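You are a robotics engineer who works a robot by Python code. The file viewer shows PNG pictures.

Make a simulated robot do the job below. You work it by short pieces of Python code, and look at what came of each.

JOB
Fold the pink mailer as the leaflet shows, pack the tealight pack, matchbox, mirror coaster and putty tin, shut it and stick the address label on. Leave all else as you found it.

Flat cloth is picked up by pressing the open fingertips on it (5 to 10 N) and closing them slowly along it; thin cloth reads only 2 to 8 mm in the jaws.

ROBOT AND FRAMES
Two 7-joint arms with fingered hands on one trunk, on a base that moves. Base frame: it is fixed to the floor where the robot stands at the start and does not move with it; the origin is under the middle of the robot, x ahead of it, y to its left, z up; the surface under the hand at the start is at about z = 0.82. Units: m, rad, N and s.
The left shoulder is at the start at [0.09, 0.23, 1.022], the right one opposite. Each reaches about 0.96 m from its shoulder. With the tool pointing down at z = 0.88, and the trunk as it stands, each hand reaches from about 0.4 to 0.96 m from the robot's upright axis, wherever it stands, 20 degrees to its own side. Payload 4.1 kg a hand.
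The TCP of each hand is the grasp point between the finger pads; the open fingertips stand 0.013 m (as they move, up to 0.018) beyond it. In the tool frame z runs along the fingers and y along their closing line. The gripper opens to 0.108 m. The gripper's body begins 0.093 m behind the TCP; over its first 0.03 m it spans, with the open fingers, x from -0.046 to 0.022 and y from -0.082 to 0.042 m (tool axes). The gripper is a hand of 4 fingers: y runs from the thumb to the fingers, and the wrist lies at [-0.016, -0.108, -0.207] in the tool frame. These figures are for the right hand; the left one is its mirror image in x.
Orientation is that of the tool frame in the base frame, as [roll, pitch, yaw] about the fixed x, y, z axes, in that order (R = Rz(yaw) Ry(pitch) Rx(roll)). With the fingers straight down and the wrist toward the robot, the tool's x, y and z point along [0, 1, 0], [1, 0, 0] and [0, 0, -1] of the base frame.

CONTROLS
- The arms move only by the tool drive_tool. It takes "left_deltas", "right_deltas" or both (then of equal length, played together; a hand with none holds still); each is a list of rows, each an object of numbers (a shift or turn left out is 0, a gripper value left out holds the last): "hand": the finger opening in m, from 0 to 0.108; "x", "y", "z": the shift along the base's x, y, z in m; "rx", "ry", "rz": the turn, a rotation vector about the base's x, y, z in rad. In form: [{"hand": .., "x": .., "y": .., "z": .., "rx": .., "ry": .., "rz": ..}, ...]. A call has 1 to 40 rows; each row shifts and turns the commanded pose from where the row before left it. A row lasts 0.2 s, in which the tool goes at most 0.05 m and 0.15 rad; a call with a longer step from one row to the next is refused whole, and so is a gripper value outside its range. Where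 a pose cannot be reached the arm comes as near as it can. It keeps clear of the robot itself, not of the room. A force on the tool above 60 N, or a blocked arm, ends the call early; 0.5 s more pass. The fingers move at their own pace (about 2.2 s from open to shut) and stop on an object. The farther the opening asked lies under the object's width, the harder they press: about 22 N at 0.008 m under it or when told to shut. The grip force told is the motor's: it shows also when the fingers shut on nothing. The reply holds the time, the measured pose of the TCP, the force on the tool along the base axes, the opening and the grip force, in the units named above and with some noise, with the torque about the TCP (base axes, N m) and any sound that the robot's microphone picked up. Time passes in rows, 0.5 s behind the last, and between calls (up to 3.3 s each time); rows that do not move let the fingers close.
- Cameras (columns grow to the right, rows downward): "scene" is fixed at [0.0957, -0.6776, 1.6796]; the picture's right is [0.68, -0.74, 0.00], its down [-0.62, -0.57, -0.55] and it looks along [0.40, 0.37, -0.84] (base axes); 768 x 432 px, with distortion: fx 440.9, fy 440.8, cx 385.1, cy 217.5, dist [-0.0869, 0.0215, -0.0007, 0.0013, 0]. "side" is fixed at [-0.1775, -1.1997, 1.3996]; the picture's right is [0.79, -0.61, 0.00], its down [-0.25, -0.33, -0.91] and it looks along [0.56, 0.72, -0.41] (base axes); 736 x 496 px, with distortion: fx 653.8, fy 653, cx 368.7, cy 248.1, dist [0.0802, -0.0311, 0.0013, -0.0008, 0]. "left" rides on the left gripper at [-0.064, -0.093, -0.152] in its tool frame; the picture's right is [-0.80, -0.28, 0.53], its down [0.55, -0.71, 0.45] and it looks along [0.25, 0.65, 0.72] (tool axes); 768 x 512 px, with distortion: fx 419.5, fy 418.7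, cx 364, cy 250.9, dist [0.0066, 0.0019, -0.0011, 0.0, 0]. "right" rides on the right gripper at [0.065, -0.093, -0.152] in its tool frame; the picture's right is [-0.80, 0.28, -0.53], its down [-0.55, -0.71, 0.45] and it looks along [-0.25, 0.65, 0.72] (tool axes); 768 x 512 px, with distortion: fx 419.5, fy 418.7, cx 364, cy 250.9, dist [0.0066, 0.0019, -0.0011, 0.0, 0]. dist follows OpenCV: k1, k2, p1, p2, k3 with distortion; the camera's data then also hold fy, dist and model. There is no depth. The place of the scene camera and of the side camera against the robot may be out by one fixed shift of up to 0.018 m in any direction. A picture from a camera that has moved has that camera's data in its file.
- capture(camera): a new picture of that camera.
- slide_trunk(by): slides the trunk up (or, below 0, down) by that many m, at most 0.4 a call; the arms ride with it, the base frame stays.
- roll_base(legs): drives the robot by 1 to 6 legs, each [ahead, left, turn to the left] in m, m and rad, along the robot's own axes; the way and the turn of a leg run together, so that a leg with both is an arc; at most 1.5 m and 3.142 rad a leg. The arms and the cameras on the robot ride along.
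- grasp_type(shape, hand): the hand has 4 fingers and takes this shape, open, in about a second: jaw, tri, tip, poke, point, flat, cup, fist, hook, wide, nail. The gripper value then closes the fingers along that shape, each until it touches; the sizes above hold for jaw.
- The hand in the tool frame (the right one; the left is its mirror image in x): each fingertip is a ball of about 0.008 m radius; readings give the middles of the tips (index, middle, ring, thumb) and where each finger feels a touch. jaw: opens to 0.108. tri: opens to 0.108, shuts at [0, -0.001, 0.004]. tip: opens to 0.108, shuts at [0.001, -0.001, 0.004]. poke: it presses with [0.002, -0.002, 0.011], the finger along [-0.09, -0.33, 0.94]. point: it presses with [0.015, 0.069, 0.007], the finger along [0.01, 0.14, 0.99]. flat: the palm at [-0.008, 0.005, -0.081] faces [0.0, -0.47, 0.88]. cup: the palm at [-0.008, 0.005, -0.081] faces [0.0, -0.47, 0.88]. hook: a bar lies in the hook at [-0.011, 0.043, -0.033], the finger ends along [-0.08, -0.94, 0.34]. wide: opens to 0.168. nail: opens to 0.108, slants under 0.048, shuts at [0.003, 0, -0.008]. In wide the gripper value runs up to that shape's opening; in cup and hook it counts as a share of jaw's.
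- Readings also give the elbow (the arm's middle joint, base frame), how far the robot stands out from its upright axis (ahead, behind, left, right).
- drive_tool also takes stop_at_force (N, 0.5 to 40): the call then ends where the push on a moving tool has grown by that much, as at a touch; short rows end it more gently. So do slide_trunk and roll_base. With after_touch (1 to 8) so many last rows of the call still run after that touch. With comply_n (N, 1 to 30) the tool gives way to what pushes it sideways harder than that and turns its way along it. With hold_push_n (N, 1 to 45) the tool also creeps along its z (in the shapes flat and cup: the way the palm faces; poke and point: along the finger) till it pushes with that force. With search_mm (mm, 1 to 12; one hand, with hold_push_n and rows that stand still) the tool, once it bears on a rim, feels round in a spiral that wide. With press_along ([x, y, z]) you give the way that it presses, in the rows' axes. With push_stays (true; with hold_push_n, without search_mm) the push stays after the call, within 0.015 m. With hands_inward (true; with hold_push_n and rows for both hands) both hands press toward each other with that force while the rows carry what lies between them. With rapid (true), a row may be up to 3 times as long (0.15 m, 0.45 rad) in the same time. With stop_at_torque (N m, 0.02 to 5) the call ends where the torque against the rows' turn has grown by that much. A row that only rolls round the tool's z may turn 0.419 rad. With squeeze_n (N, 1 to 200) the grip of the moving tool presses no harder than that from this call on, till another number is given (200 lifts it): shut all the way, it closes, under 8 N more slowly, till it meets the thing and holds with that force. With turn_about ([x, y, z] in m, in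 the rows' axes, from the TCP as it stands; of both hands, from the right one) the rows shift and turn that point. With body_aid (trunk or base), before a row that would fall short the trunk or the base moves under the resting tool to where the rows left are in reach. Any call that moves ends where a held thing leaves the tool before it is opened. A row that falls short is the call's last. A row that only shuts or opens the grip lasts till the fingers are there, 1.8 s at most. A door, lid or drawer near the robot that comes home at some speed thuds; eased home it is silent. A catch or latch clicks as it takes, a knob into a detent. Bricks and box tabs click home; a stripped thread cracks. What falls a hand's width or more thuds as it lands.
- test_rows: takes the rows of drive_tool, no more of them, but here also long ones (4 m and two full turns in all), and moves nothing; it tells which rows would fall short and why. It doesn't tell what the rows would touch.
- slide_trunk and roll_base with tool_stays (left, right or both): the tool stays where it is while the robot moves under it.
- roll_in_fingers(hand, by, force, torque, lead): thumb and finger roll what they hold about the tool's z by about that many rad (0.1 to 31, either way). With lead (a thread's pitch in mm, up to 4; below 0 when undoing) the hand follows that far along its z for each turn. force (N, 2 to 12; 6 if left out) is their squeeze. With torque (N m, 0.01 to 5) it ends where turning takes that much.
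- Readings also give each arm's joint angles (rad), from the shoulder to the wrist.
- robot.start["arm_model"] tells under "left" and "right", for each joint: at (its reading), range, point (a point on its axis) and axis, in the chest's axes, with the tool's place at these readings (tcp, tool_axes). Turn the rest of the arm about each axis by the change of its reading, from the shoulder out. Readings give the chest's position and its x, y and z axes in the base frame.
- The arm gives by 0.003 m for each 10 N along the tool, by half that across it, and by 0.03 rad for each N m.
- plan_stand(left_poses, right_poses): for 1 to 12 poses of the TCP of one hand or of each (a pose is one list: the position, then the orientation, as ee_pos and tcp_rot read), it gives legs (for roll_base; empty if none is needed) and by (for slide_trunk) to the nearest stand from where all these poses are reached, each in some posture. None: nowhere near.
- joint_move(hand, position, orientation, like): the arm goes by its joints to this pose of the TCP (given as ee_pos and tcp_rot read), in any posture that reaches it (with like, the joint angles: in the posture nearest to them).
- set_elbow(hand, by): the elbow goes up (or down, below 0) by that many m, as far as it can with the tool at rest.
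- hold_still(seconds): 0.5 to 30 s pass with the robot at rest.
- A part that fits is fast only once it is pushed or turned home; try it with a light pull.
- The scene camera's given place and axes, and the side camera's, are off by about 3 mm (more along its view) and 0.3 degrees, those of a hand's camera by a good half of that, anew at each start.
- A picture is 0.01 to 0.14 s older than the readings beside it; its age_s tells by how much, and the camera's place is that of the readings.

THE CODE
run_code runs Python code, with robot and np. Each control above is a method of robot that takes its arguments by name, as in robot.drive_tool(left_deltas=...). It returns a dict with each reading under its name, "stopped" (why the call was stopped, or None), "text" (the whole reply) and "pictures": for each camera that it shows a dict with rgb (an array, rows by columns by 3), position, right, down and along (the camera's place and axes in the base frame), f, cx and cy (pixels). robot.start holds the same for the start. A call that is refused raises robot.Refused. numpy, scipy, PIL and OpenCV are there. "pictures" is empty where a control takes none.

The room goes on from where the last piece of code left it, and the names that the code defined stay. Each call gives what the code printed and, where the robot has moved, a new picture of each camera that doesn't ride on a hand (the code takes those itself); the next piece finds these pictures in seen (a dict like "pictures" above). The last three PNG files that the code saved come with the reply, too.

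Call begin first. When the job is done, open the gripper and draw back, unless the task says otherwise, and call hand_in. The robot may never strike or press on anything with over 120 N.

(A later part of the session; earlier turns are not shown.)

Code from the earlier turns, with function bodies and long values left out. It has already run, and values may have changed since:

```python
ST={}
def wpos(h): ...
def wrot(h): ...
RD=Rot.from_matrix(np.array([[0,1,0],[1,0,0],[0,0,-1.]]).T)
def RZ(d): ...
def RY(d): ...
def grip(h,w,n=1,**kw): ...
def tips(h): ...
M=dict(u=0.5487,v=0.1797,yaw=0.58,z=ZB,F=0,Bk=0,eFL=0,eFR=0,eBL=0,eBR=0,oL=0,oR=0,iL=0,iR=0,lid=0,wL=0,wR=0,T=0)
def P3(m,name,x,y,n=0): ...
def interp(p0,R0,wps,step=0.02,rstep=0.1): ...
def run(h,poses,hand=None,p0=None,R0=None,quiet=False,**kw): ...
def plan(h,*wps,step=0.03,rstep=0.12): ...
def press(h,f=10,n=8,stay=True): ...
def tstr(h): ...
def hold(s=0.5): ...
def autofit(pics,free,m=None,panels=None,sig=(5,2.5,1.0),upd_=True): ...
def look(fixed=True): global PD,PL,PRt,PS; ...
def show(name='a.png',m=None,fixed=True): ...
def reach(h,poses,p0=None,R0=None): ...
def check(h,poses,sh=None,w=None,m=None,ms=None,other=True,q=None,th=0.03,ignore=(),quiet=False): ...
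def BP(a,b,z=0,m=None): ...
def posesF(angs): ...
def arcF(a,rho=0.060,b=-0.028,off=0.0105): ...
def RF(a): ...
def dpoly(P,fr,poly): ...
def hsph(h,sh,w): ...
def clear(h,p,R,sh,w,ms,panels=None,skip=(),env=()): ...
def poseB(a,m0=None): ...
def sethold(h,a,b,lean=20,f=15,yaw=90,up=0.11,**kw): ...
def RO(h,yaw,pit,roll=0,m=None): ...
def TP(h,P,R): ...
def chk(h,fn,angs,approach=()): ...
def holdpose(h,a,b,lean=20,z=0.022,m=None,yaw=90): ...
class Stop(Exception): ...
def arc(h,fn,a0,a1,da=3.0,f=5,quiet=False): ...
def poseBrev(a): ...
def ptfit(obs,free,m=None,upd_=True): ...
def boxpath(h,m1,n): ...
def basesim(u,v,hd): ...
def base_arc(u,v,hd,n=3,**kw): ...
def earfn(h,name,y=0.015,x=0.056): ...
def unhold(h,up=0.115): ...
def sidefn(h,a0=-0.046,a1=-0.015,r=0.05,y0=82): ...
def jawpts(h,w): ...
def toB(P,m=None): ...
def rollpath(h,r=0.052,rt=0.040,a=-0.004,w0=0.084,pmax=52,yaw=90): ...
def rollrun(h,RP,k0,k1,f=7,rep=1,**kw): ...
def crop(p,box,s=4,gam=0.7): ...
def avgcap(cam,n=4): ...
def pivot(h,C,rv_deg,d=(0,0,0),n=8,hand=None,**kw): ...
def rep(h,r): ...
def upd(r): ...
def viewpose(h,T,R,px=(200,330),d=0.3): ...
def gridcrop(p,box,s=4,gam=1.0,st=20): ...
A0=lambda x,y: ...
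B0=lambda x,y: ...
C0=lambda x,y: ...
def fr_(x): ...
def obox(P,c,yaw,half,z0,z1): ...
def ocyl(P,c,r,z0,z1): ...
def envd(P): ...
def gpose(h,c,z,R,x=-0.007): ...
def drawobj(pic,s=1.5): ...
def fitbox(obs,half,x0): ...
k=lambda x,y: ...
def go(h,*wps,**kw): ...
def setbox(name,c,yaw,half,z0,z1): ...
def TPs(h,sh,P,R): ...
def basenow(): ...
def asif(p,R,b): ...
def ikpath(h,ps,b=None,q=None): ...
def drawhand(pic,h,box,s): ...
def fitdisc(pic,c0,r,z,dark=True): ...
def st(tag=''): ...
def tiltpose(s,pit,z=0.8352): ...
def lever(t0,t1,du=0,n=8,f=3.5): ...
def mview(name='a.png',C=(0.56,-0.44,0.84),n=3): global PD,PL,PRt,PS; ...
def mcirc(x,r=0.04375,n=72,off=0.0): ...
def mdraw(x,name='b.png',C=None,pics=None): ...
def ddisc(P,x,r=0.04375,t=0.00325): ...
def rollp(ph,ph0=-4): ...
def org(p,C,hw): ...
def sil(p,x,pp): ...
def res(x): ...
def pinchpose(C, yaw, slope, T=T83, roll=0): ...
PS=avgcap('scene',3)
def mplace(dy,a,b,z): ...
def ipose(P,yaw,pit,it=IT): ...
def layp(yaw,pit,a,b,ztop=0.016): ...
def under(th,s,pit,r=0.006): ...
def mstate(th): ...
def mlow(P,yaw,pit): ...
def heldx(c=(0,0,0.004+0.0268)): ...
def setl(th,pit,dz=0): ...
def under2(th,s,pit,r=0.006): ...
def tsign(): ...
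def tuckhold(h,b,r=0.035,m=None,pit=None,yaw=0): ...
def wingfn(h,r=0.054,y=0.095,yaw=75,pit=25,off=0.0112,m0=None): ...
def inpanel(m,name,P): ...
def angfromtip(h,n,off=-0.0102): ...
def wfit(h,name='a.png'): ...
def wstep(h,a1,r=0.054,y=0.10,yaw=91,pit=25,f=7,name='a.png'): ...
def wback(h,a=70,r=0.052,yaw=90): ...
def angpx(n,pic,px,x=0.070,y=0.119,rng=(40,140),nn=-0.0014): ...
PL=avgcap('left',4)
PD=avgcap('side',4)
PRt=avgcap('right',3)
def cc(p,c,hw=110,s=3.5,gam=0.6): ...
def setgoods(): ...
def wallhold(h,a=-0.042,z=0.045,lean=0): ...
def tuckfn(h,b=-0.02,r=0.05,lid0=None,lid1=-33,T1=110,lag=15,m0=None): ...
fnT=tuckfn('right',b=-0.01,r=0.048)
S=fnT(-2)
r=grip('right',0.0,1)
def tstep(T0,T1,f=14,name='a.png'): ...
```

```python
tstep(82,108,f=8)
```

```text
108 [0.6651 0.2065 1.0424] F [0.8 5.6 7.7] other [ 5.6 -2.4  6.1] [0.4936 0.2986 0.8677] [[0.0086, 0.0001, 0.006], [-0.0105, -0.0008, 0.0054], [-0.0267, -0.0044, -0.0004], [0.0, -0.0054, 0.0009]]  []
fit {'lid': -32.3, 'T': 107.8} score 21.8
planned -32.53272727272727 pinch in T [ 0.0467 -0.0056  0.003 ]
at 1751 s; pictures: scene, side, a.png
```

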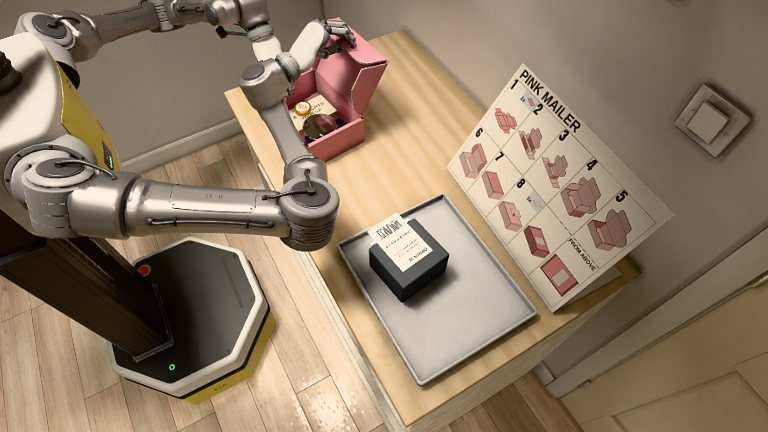

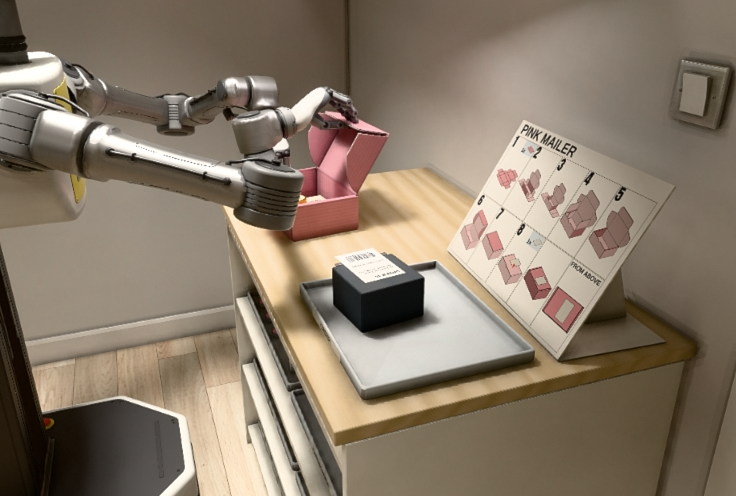

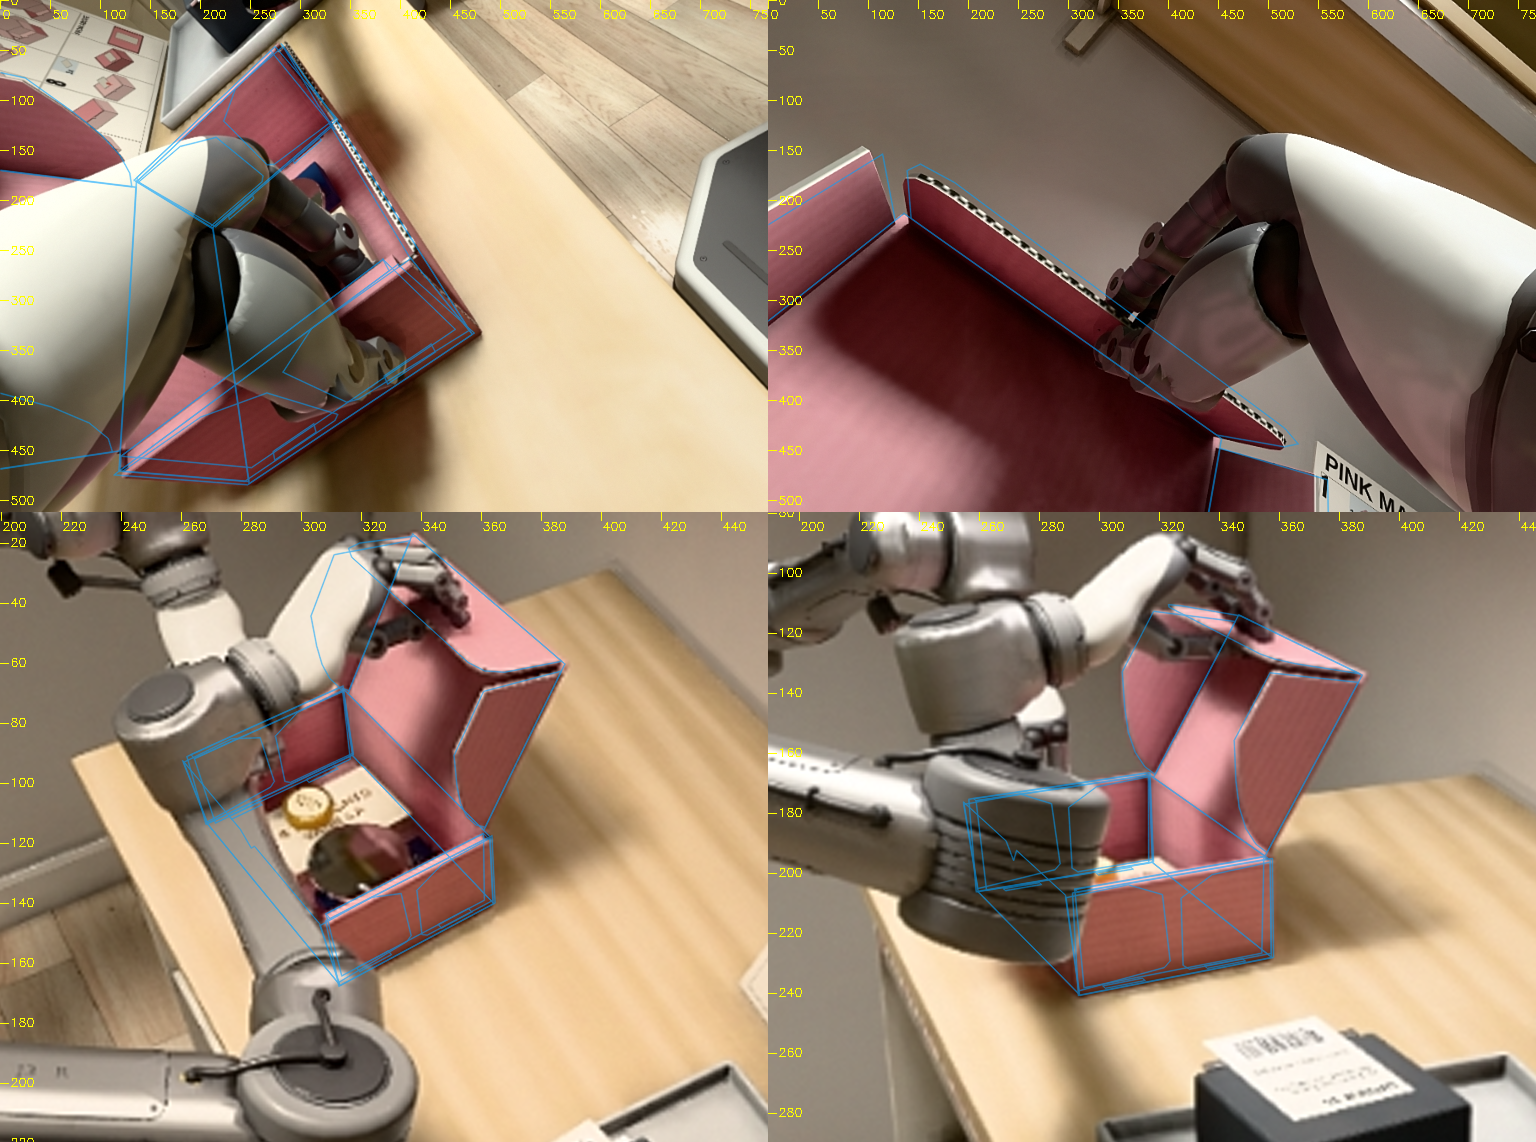

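```python
def tpose(lid,T,pit,r=0.048,b=-0.01,h='right'):
    m=dict(M,lid=lid,T=T);R=RZ(M['yaw'])*RY(-pit)*RZ(5)*RD
    return P3(m,'T',r,b*tsign(),-0.0014)-R.apply([-0.004,0,0.003]),R,m
pp=[tpose(l,T,p) for l,T,p in zip(np.linspace(-31,-12,8),np.linspace(105,77,8),np.linspace(60,58,8))]
check('right',[x[:2] for x in pp],ms=[x[2] for x in pp],ignore=('T',))
r=run('right',[x[:2] for x in pp],quiet=True,stop_at_force=12);rep('right',r)
assert not r['stopped']
r=upd(robot.drive_tool(right_deltas=[{'hand':w} for w in(0.008,0.016,0.026,0.04)]));hold(0.8)
look();autofit([PRt,PS,PD],['lid','T'],m=dict(M,lid=-12,T=76),panels=['lid','T','wL','wR']);show('a.png')
```

```text
chk right n 8 jm 0.34  other:50(cam@0)
w 0.0 gf 22.6 [[0.0684, -0.0016, 0.2459], [0.0665, -0.0195, 0.2467], [0.0594, -0.0096, 0.2348]] F [-0.1  2.   1.5] other [ 0.6 -2.4  4.9]  []
fit {'lid': -11.9, 'T': 76.7} score 24.4
at 1758 s; pictures: scene, side, a.png
```

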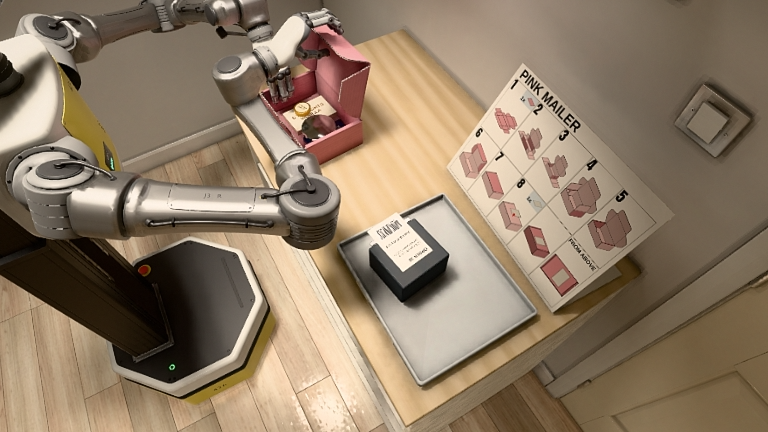

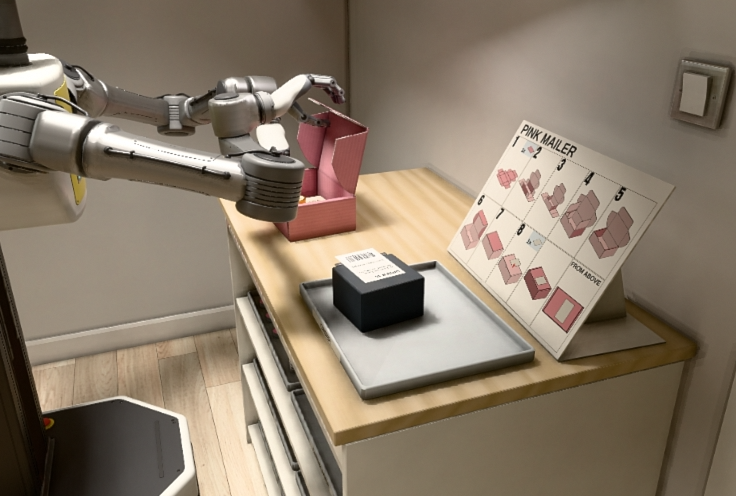

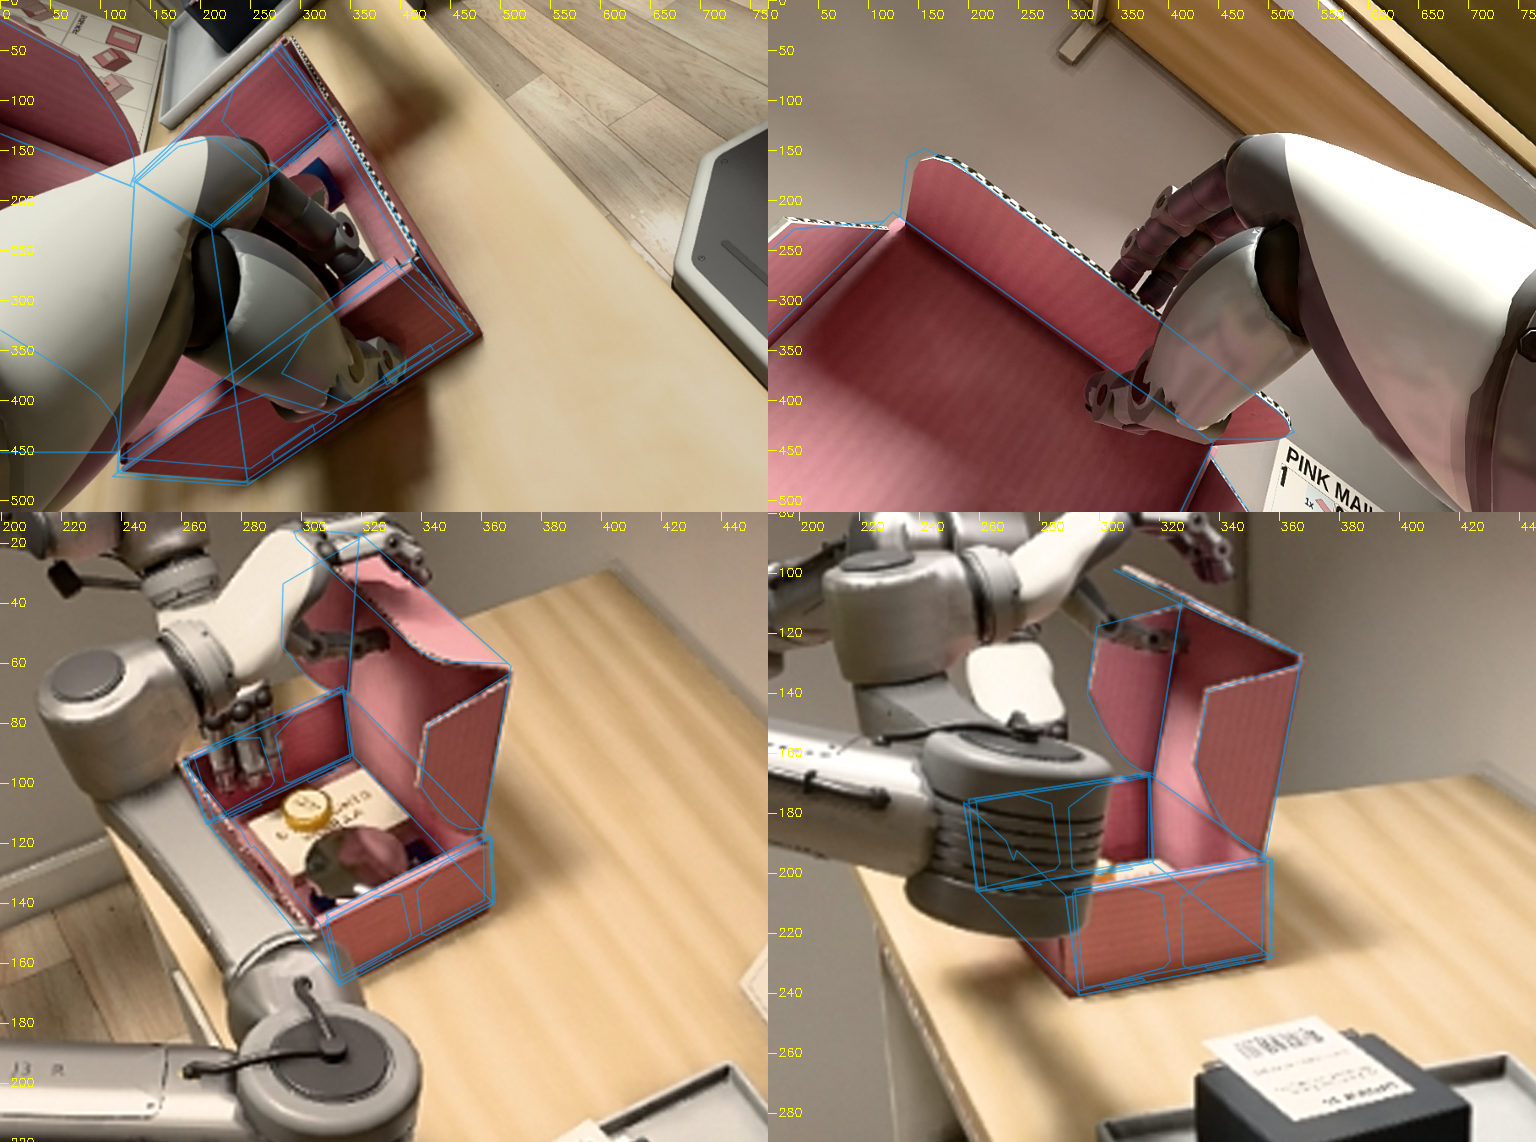

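```python
p0,R0=wpos('right'),wrot('right');zz=R0.apply([0,0,1])
go('right',(p0-zz*0.055,R0),(p0-zz*0.055+[0.0,-0.03,0.05],RO('right',15,30)),(np.array([0.60,0.10,1.15]),RO('right',25,5)),step=0.015)
r=upd(robot.drive_tool(left_deltas=[{'hand':w} for w in(0.012,0.02,0.03)]));hold(0.8)
p0,R0=wpos('left'),wrot('left');go('left',(p0+[0,0,0.06],R0),(p0+[0,0.03,0.10],R0),(np.array([0.55,0.47,0.97]),RO('left',90,25)),step=0.015)
look();autofit([PL,PRt,PS,PD],['u','v','yaw','lid','T','F']);autofit([PL,PRt,PS,PD],['wL','wR'],panels=['wL','wR'],sig=(2,1),upd_=False);show('a.png')
```

```text
chk right n 14 jm 0.13  T:17(idxTIP@0)
R p [0.5983 0.0997 1.1491] y [0.85 0.52 0.08] z [ 0.07  0.05 -1.  ] F [ 0.6 -0.  -0.6] w 0.0403 q [ 1.52  1.03 -0.88  2.    1.39 -1.36  0.79] touch []
  chk left n 19 jm 0.35  iL:7(idx2@0) oL:9(thumbTIP@0) sL:9(idx2@1) eFL:10(thumbTIP@0) wL:19(palm@0) F:19(idxTIP@0) tin:23(ringTIP@0) eBL:26(ringTIP@0) tea:30(midTIP@0)
L p [0.5494 0.4701 0.9701] y [ 0.11 -0.9   0.42] z [ 0.05 -0.42 -0.91] F [0.4 0.6 1.2] w 0.0274 q [ 0.63  1.08 -0.15  1.81  2.09 -1.34 -0.78] touch []
fit {'u': 0.5456, 'v': 0.189, 'yaw': 5.0, 'lid': -14.1, 'T': 74.3, 'F': 84.9} score 164.1
fit {'wL': 89.3, 'wR': 90.6} score 28.9
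at 1769 s; pictures: scene, side, a.png
```

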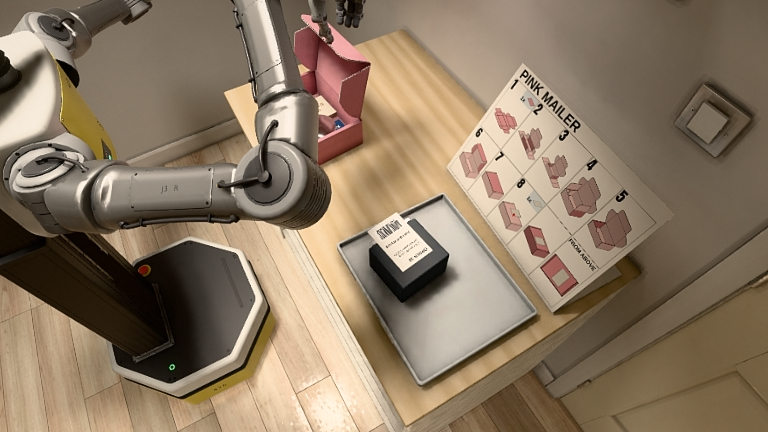

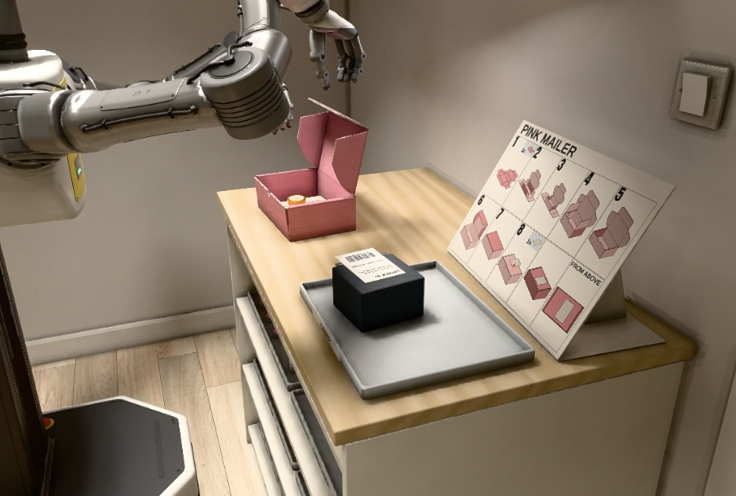

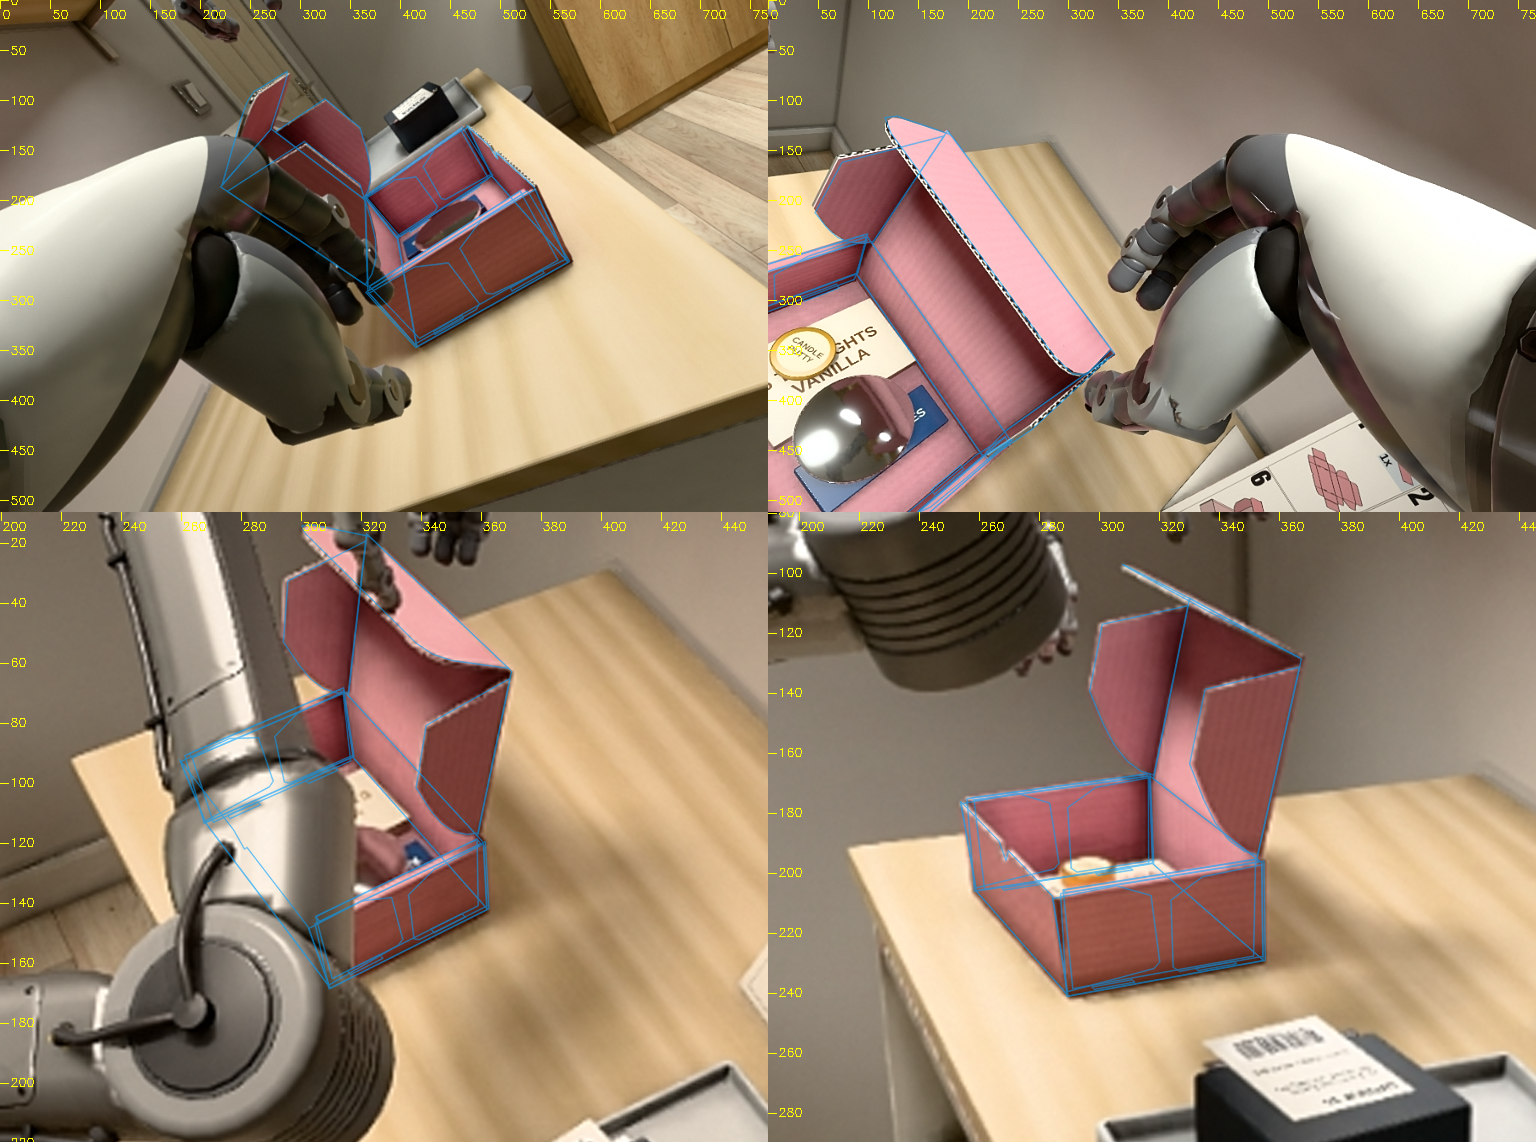

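```python
M['wL']=90;M['wR']=89;setgoods()
def cpose(lid,T,hf,w=None,pit=None,rt=0.046,b=0.0,of=0.0098,ot=0.0098,m0=None):
    m=dict(m0 or M,lid=lid,T=T);Pf=P3(m,'lid',hf,b-0.007,-of);Pt=P3(m,'T',rt,b,-ot);d=toB(Pf)-toB(Pt)
    wi=np.hypot(d[0],d[2])-0.016;pi_=np.degrees(np.arctan2(d[2],d[0]))
    w=wi if w is None else w;pit=pi_ if pit is None else pit
    R=RZ(m['yaw'])*RY(-pit)*RZ(2)*RD;f,t=jawpts('right',w)
    return Pf-R.apply(f),R,float(w),m
def closepath():
    P1=[cpose(l,74,np.interp(l,[-14,48],[0.126,0.104]),0.108,np.interp(l,[-14,20,48],[-12,-10,-5])) for l in np.arange(-20,48.1,4)]
    c=cpose(48,74,0.103);P2=[cpose(48,74,0.103,w,np.interp(w,[c[2],0.108],[np.degrees(np.arcsin(c[1].apply([0,1,0])[2])),-5])) for w in np.arange(0.100,c[2],-0.006)]
    P2+=[cpose(48,T,0.103) for T in(74,82,90,98,107)]
    P3_=[cpose(l,107,0.103) for l in np.arange(51,69.1,3)]
    return P1,P2,P3_
P1,P2,P3_=closepath()
for nm,PP in(('P1',P1),('P2',P2),('P3',P3_)):
    for x in PP[::3]+PP[-1:]:
        c=clear('right',x[0],x[1],'jaw',x[2],[x[3]],skip=('idx2','idxT','mid2','midT','ring2','ringT','thumb2','thumbT'));c2=clear('right',x[0],x[1],'jaw',x[2],[x[3]],panels=['F','T'])
        print(nm,round(x[3]['lid']),round(x[3]['T']),'w %.3f'%x[2],'pit %.0f'%np.degrees(np.arcsin(x[1].apply([0,1,0])[2])),toB(x[0]).round(3),round(c[0]*1e3),c[1:],round(c2[0]*1e3),c2[1:])
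allp=[x[:2] for x in P1+P2+P3_]
for st_ in((-0.04,0.2,0),(-0.12,0.2,0),(-0.16,0.2,0),(-0.12,0.3,0),(-0.12,0.1,0),(-0.2,0.25,0)):
    ps=interp(wpos('right'),wrot('right'),[asif(*allp[0],st_)],0.03,0.12);q=ikpath('right',ps)[0];print(st_,ikpath('right',allp,b=st_,q=q))
```

```text
P1 -20 74 w 0.108 pit -12 [0.069 0.001 0.21 ] -8 ('T', 'idx1') -8 ('T', 'idx1')
P1 -8 74 w 0.108 pit -12 [0.044 0.001 0.215] -9 ('T', 'idx1') -9 ('T', 'idx1')
P1 4 74 w 0.108 pit -11 [0.018 0.001 0.213] -5 ('lid', 'idx1') -3 ('T', 'idx1')
P1 16 74 w 0.108 pit -10 [-0.006  0.001  0.206] -1 ('lid', 'idx1') 3 ('T', 'idx1')
P1 28 74 w 0.108 pit -9 [-0.028  0.001  0.194] 3 ('lid', 'idx1') 11 ('T', 'idx1')
P1 40 74 w 0.108 pit -6 [-0.046  0.001  0.177] 7 ('lid', 'idx1') 17 ('T', 'thumbTIP')
P1 48 74 w 0.108 pit -5 [-0.056  0.001  0.164] 9 ('lid', 'idx1') 23 ('T', 'thumbTIP')
P2 48 74 w 0.100 pit -5 [-0.051  0.001  0.163] 10 ('lid', 'idx1') 18 ('T', 'thumbTIP')
P2 48 74 w 0.082 pit -5 [-0.042  0.001  0.163] 11 ('lid', 'idx1') 7 ('T', 'thumbTIP')
P2 48 82 w 0.067 pit -2 [-0.035  0.002  0.159] 11 ('lid', 'idx1') 0 ('T', 'thumbTIP')
P2 48 107 w 0.055 pit 11 [-0.029  0.002  0.151] 9 ('lid', 'idx1') 0 ('T', 'thumbTIP')
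P2 48 107 w 0.055 pit 11 [-0.029  0.002  0.151] 9 ('lid', 'idx1') 0 ('T', 'thumbTIP')
P3 51 107 w 0.055 pit 14 [-0.033  0.002  0.146] 9 ('lid', 'idx1') 0 ('T', 'thumbTIP')
P3 60 107 w 0.055 pit 23 [-0.042  0.002  0.128] 9 ('lid', 'idx1') 0 ('T', 'thumbTIP')
P3 69 107 w 0.055 pit 32 [-0.048  0.002  0.108] 9 ('lid', 'idx1') 0 ('T', 'thumbTIP')
P3 69 107 w 0.055 pit 32 [-0.048  0.002  0.108] 9 ('lid', 'idx1') 0 ('T', 'thumbTIP')
(-0.04, 0.2, 0) (array([ 1.3095,  0.6881, -1.6367,  2.4429,  0.0275, -1.8423,  1.8733]), 0.06, 0.0001)
(-0.12, 0.2, 0) (array([ 1.2492,  0.7223, -1.4952,  2.2298,  0.0493, -1.5996,  1.7392]), 0.28, 0.0002)
(-0.16, 0.2, 0) (array([ 1.233 ,  0.7166, -1.4415,  2.1134,  0.0648, -1.4901,  1.6854]), 0.4, 0.0002)
(-0.12, 0.3, 0) (array([ 1.0244,  0.9639, -1.3167,  2.331 , -0.0178, -1.4336,  1.5927]), 0.18, 0.0001)
(-0.12, 0.1, 0) (array([ 1.4279,  0.4801, -1.593 ,  2.0626,  0.1716, -1.6644,  1.8735]), 0.34, 0.0002)
(-0.2, 0.25, 0) (array([ 1.1361,  0.8056, -1.3238,  2.0461,  0.059 , -1.3255,  1.5752]), 0.47, 0.0002)
at 1769 s; pictures: none, as the robot has not moved
```

```python
r=base_arc(-0.17,0.2,0,n=1)
R=RO('left',85,40);pv_=viewpose('left',BP(-0.04,0.08,0.09),R,px=(520,290),d=0.30);print(pv_[0],toB(pv_[0]))
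go('left',pv_)
grip('right',0.108,1)
look();autofit([PL,PRt,PS,PD],['u','v','yaw','lid','T']);show('a.png')
P1,P2,P3_=closepath();S=cpose(-26,74,0.128,0.108,-14)
ps=plan('right',(S[0]+[0.01,0,0.10],S[1]),S[:2]);q,_=check('right',ps,w=0.108)
PP=P1+P2+P3_;check('right',[x[:2] for x in PP],ms=[x[3] for x in PP],q=q,w=0.06,ignore=('lid','T'));print(reach('right',ps+[x[:2] for x in PP]))
```

```text
base [-0.1699  0.1995  0.    ] -0.34546632613401207 None
[0.5432 0.381  0.9759] [0.0144 0.1915 0.1526]
  chk left n 6 jm 0.68  
L p [0.5451 0.3821 0.9761] y [ 0.14 -0.76  0.64] z [ 0.11 -0.63 -0.77] F [-0.   0.1 -0.7] w 0.0274 q [ 0.84  0.76 -0.22  1.43  2.01 -1.26 -0.9 ] touch []
fit {'u': 0.545, 'v': 0.1896, 'yaw': 4.7, 'lid': -14.9, 'T': 75.3} score 170.0
  chk right n 11 jm 0.48  T:0(thumb1@10) lid:11(idx1@10)
  chk right n 35 jm 0.42  F:5(thumbTIP@34)
True
at 1774 s; pictures: scene, side, a.png
```

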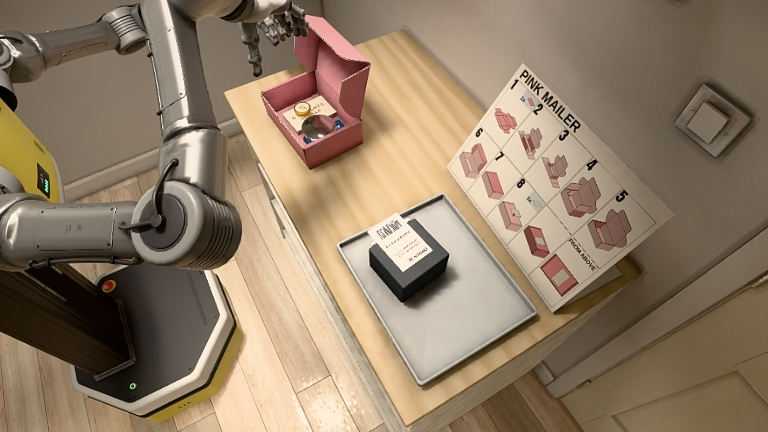

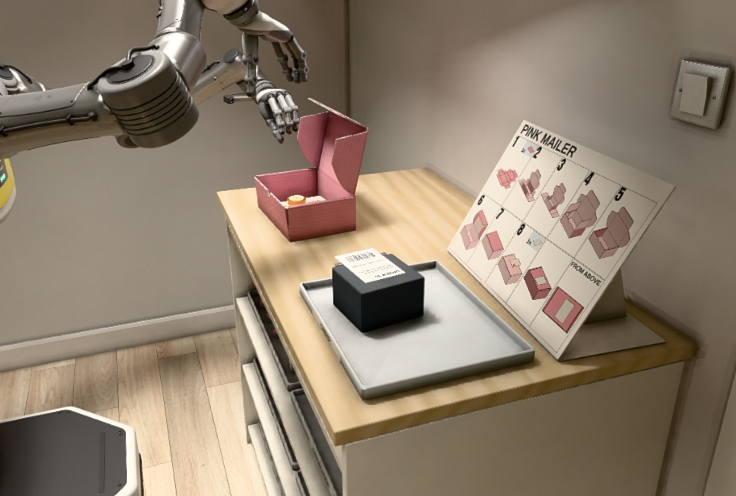

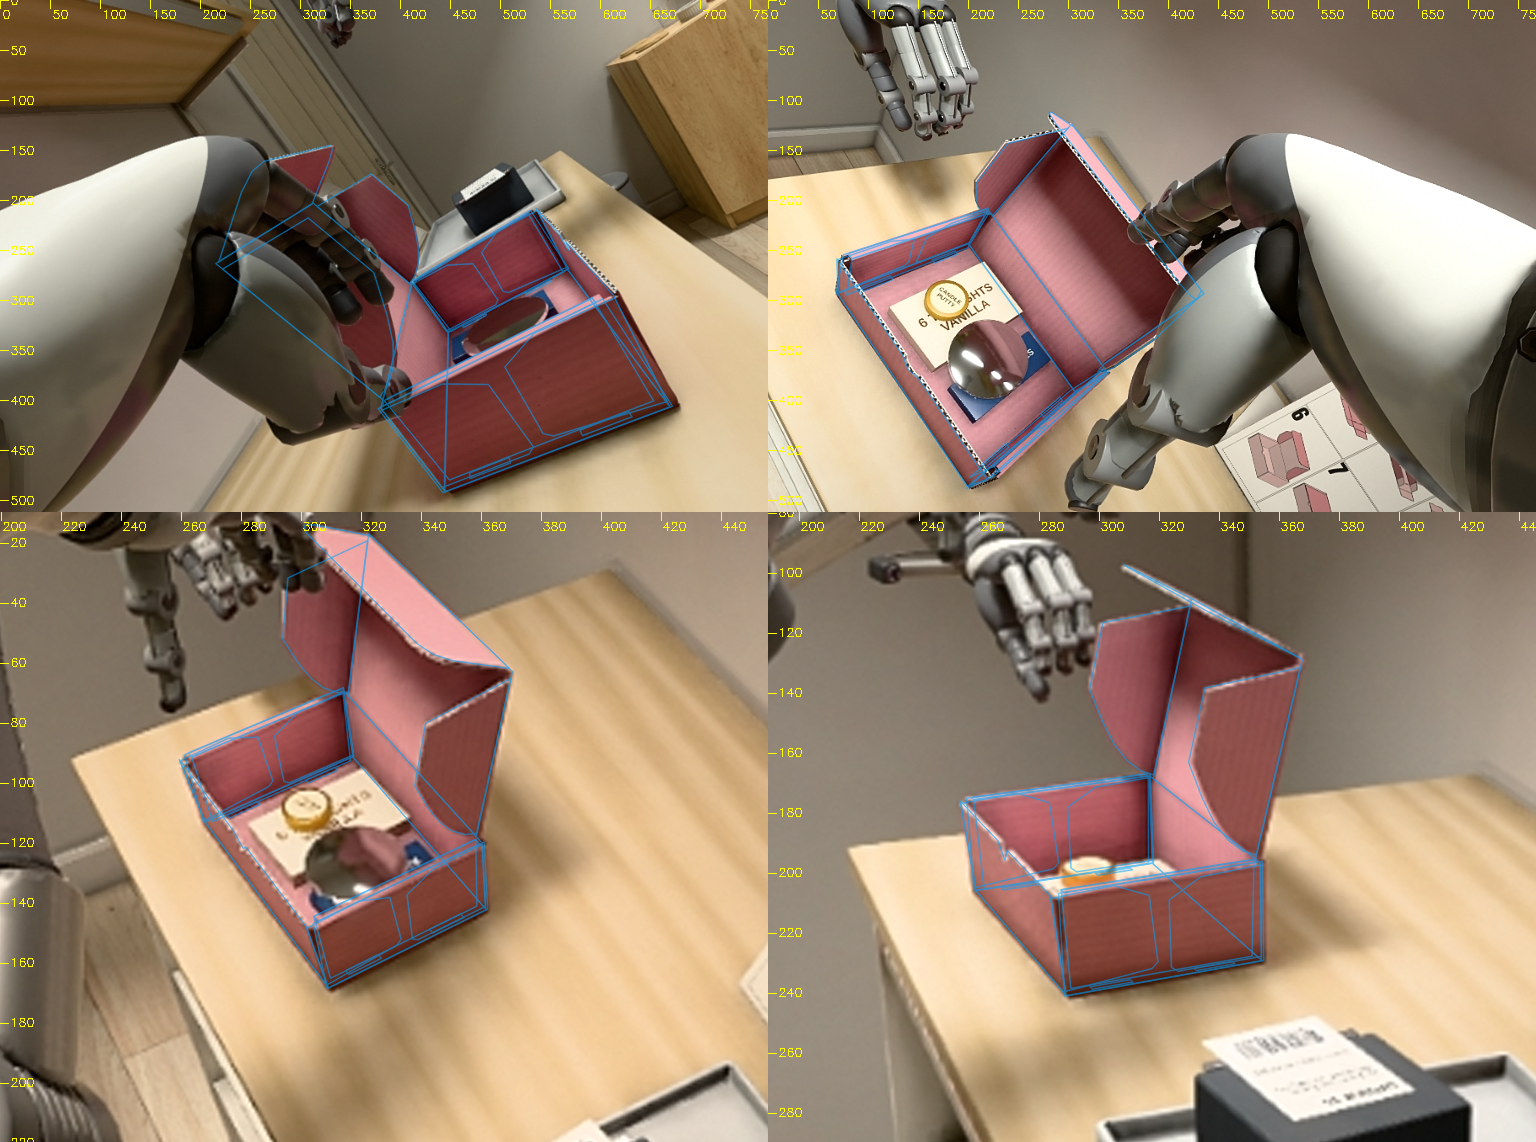

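```python
S=cpose(-22,74,0.136,0.108,-14);print(clear('right',S[0],S[1],'jaw',0.108,[M],panels=['T']),clear('right',S[0],S[1],'jaw',0.108,[M],panels=['lid']))
go('right',(np.array([0.55,0.17,1.16]),S[1]),(S[0]+[0.012,0,0.09],S[1]))
go('right',S[:2],step=0.012,stop_at_force=3,free=0.001)
def crun(PP,f=6,name='a.png',free=('u','v','yaw','lid','T')):
    ps=[x[:2] for x in PP];ws=[x[2] for x in PP]
    r=run('right',ps,hand=ws,quiet=True,stop_at_force=f);rep('right',r);print([None if t is None else np.round(t,4).tolist() for t in (ST['right_touch'] or [])])
    m=PP[-1][3];look();autofit([PL,PRt,PS,PD],list(free),m=dict(M,lid=m['lid'],T=m['T']));show(name)
    if r['stopped']: raise Stop(r['stopped'])
PA=[cpose(l,74,np.interp(l,[-22,48],[0.136,0.104]),0.108,np.interp(l,[-22,20,48],[-14,-10,-5])) for l in np.arange(-19,18.1,3)]
crun(PA)
```

```text
(np.float64(0.00760558932187012), 'T', 'idx1') (np.float64(0.006162007459913939), 'lid', 'idx1')
  chk right n 9 jm 0.35  
R p [0.6345 0.1981 1.1358] y [ 0.96  0.12 -0.24] z [-0.24 -0.02 -0.97] F [-0.6  0.4  0.1] w 0.1062 q [ 1.88  0.29 -1.12  0.59  1.4  -1.54  0.57] touch []
  chk right n 8 jm 0.47  lid:6(idx1@7) T:7(idx1@7)
R p [0.6201 0.1957 1.0405] y [ 0.96  0.12 -0.24] z [-0.24 -0.02 -0.97] F [-0.5  0.6 -0.1] w 0.1062 q [ 1.68  0.44 -1.16  1.06  1.34 -1.46  0.84] touch []
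w 0.1055 gf 0.2 [[0.0518, 0.0115, 0.1936], [0.0526, -0.0077, 0.1937], [-0.0675, -0.0081, 0.2184]] F [1.4 0.3 0.5] other [0.2 0.2 0.1]  []
[[0.0102, 0.0553, 0.0058], None, None, None]
fit {'u': 0.5429, 'v': 0.1893, 'yaw': 5.1, 'lid': 15.0, 'T': 71.7} score 110.8
at 1786 s; pictures: scene, side, a.png
```

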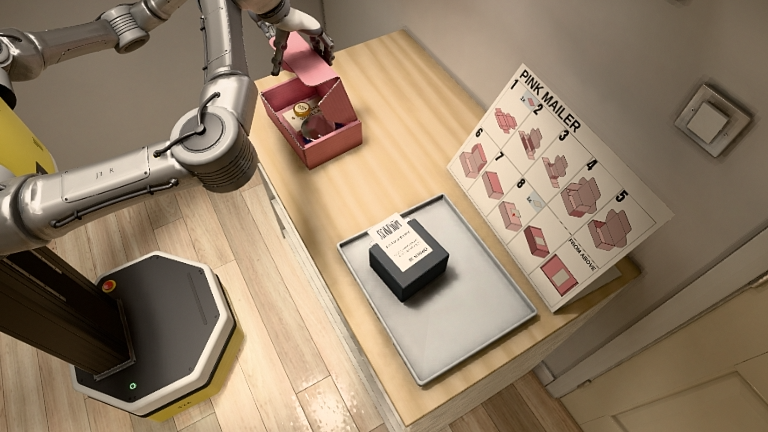

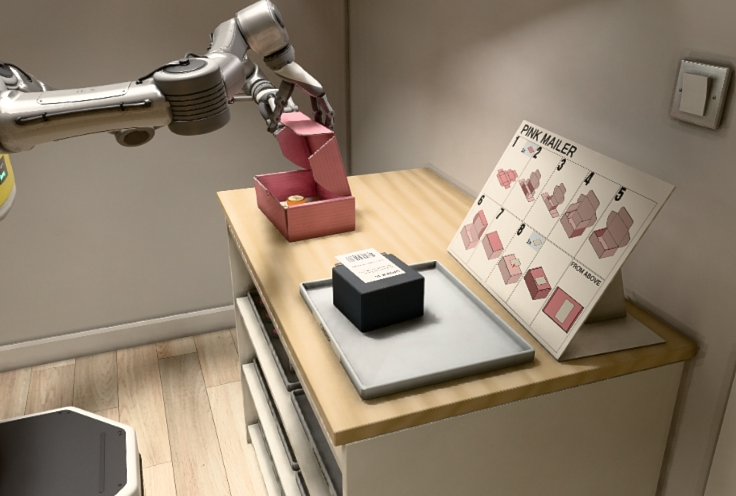

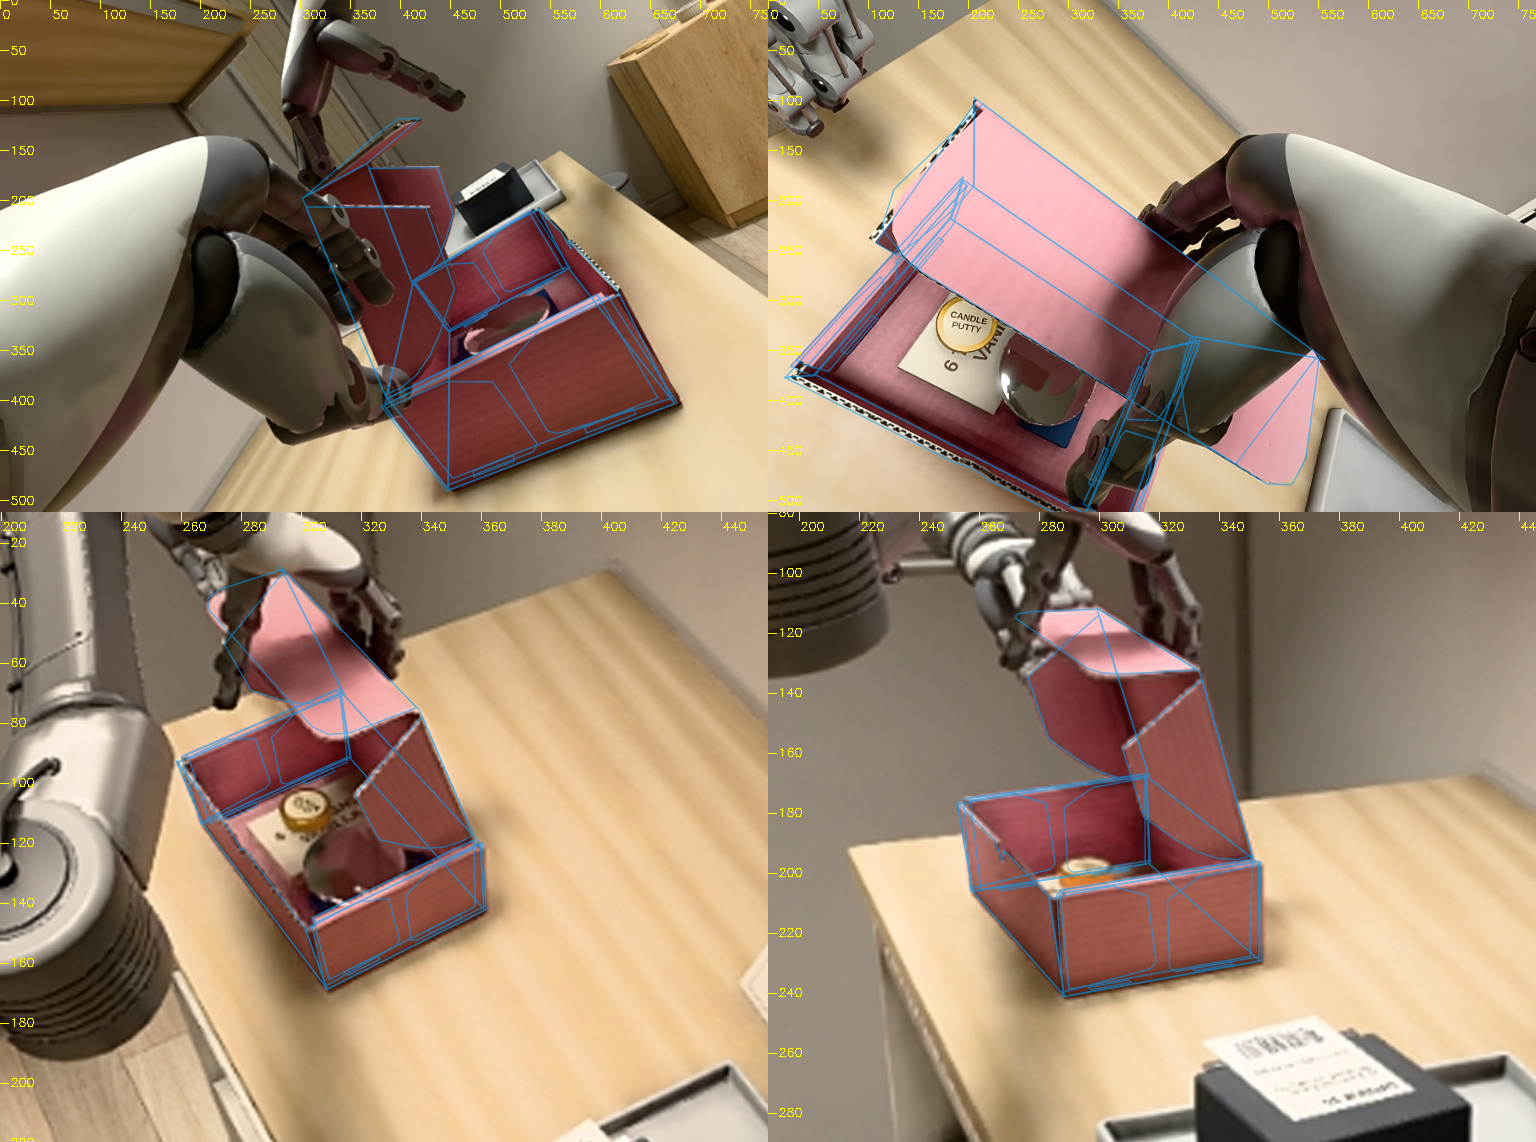

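```python
PA=[cpose(l,73,np.interp(l,[-22,48],[0.136,0.104]),0.108,np.interp(l,[-22,20,48],[-14,-10,-5])) for l in np.arange(18,36.1,2)]
crun(PA,f=4)
```

```text
w 0.105 gf 0.1 [[0.019, 0.0115, 0.1715], [0.0185, -0.0068, 0.1712], [-0.1014, -0.0075, 0.1885]] F [1.7 0.  2.1] other [ 0.5 -0.9  0.6]  []
[[0.0083, 0.0568, 0.008], [-0.0106, 0.0566, 0.0077], None, None]
fit {'u': 0.542, 'v': 0.1891, 'yaw': 5.8, 'lid': 34.0, 'T': 71.2} score 132.2
at 1789 s; pictures: scene, side, a.png
```

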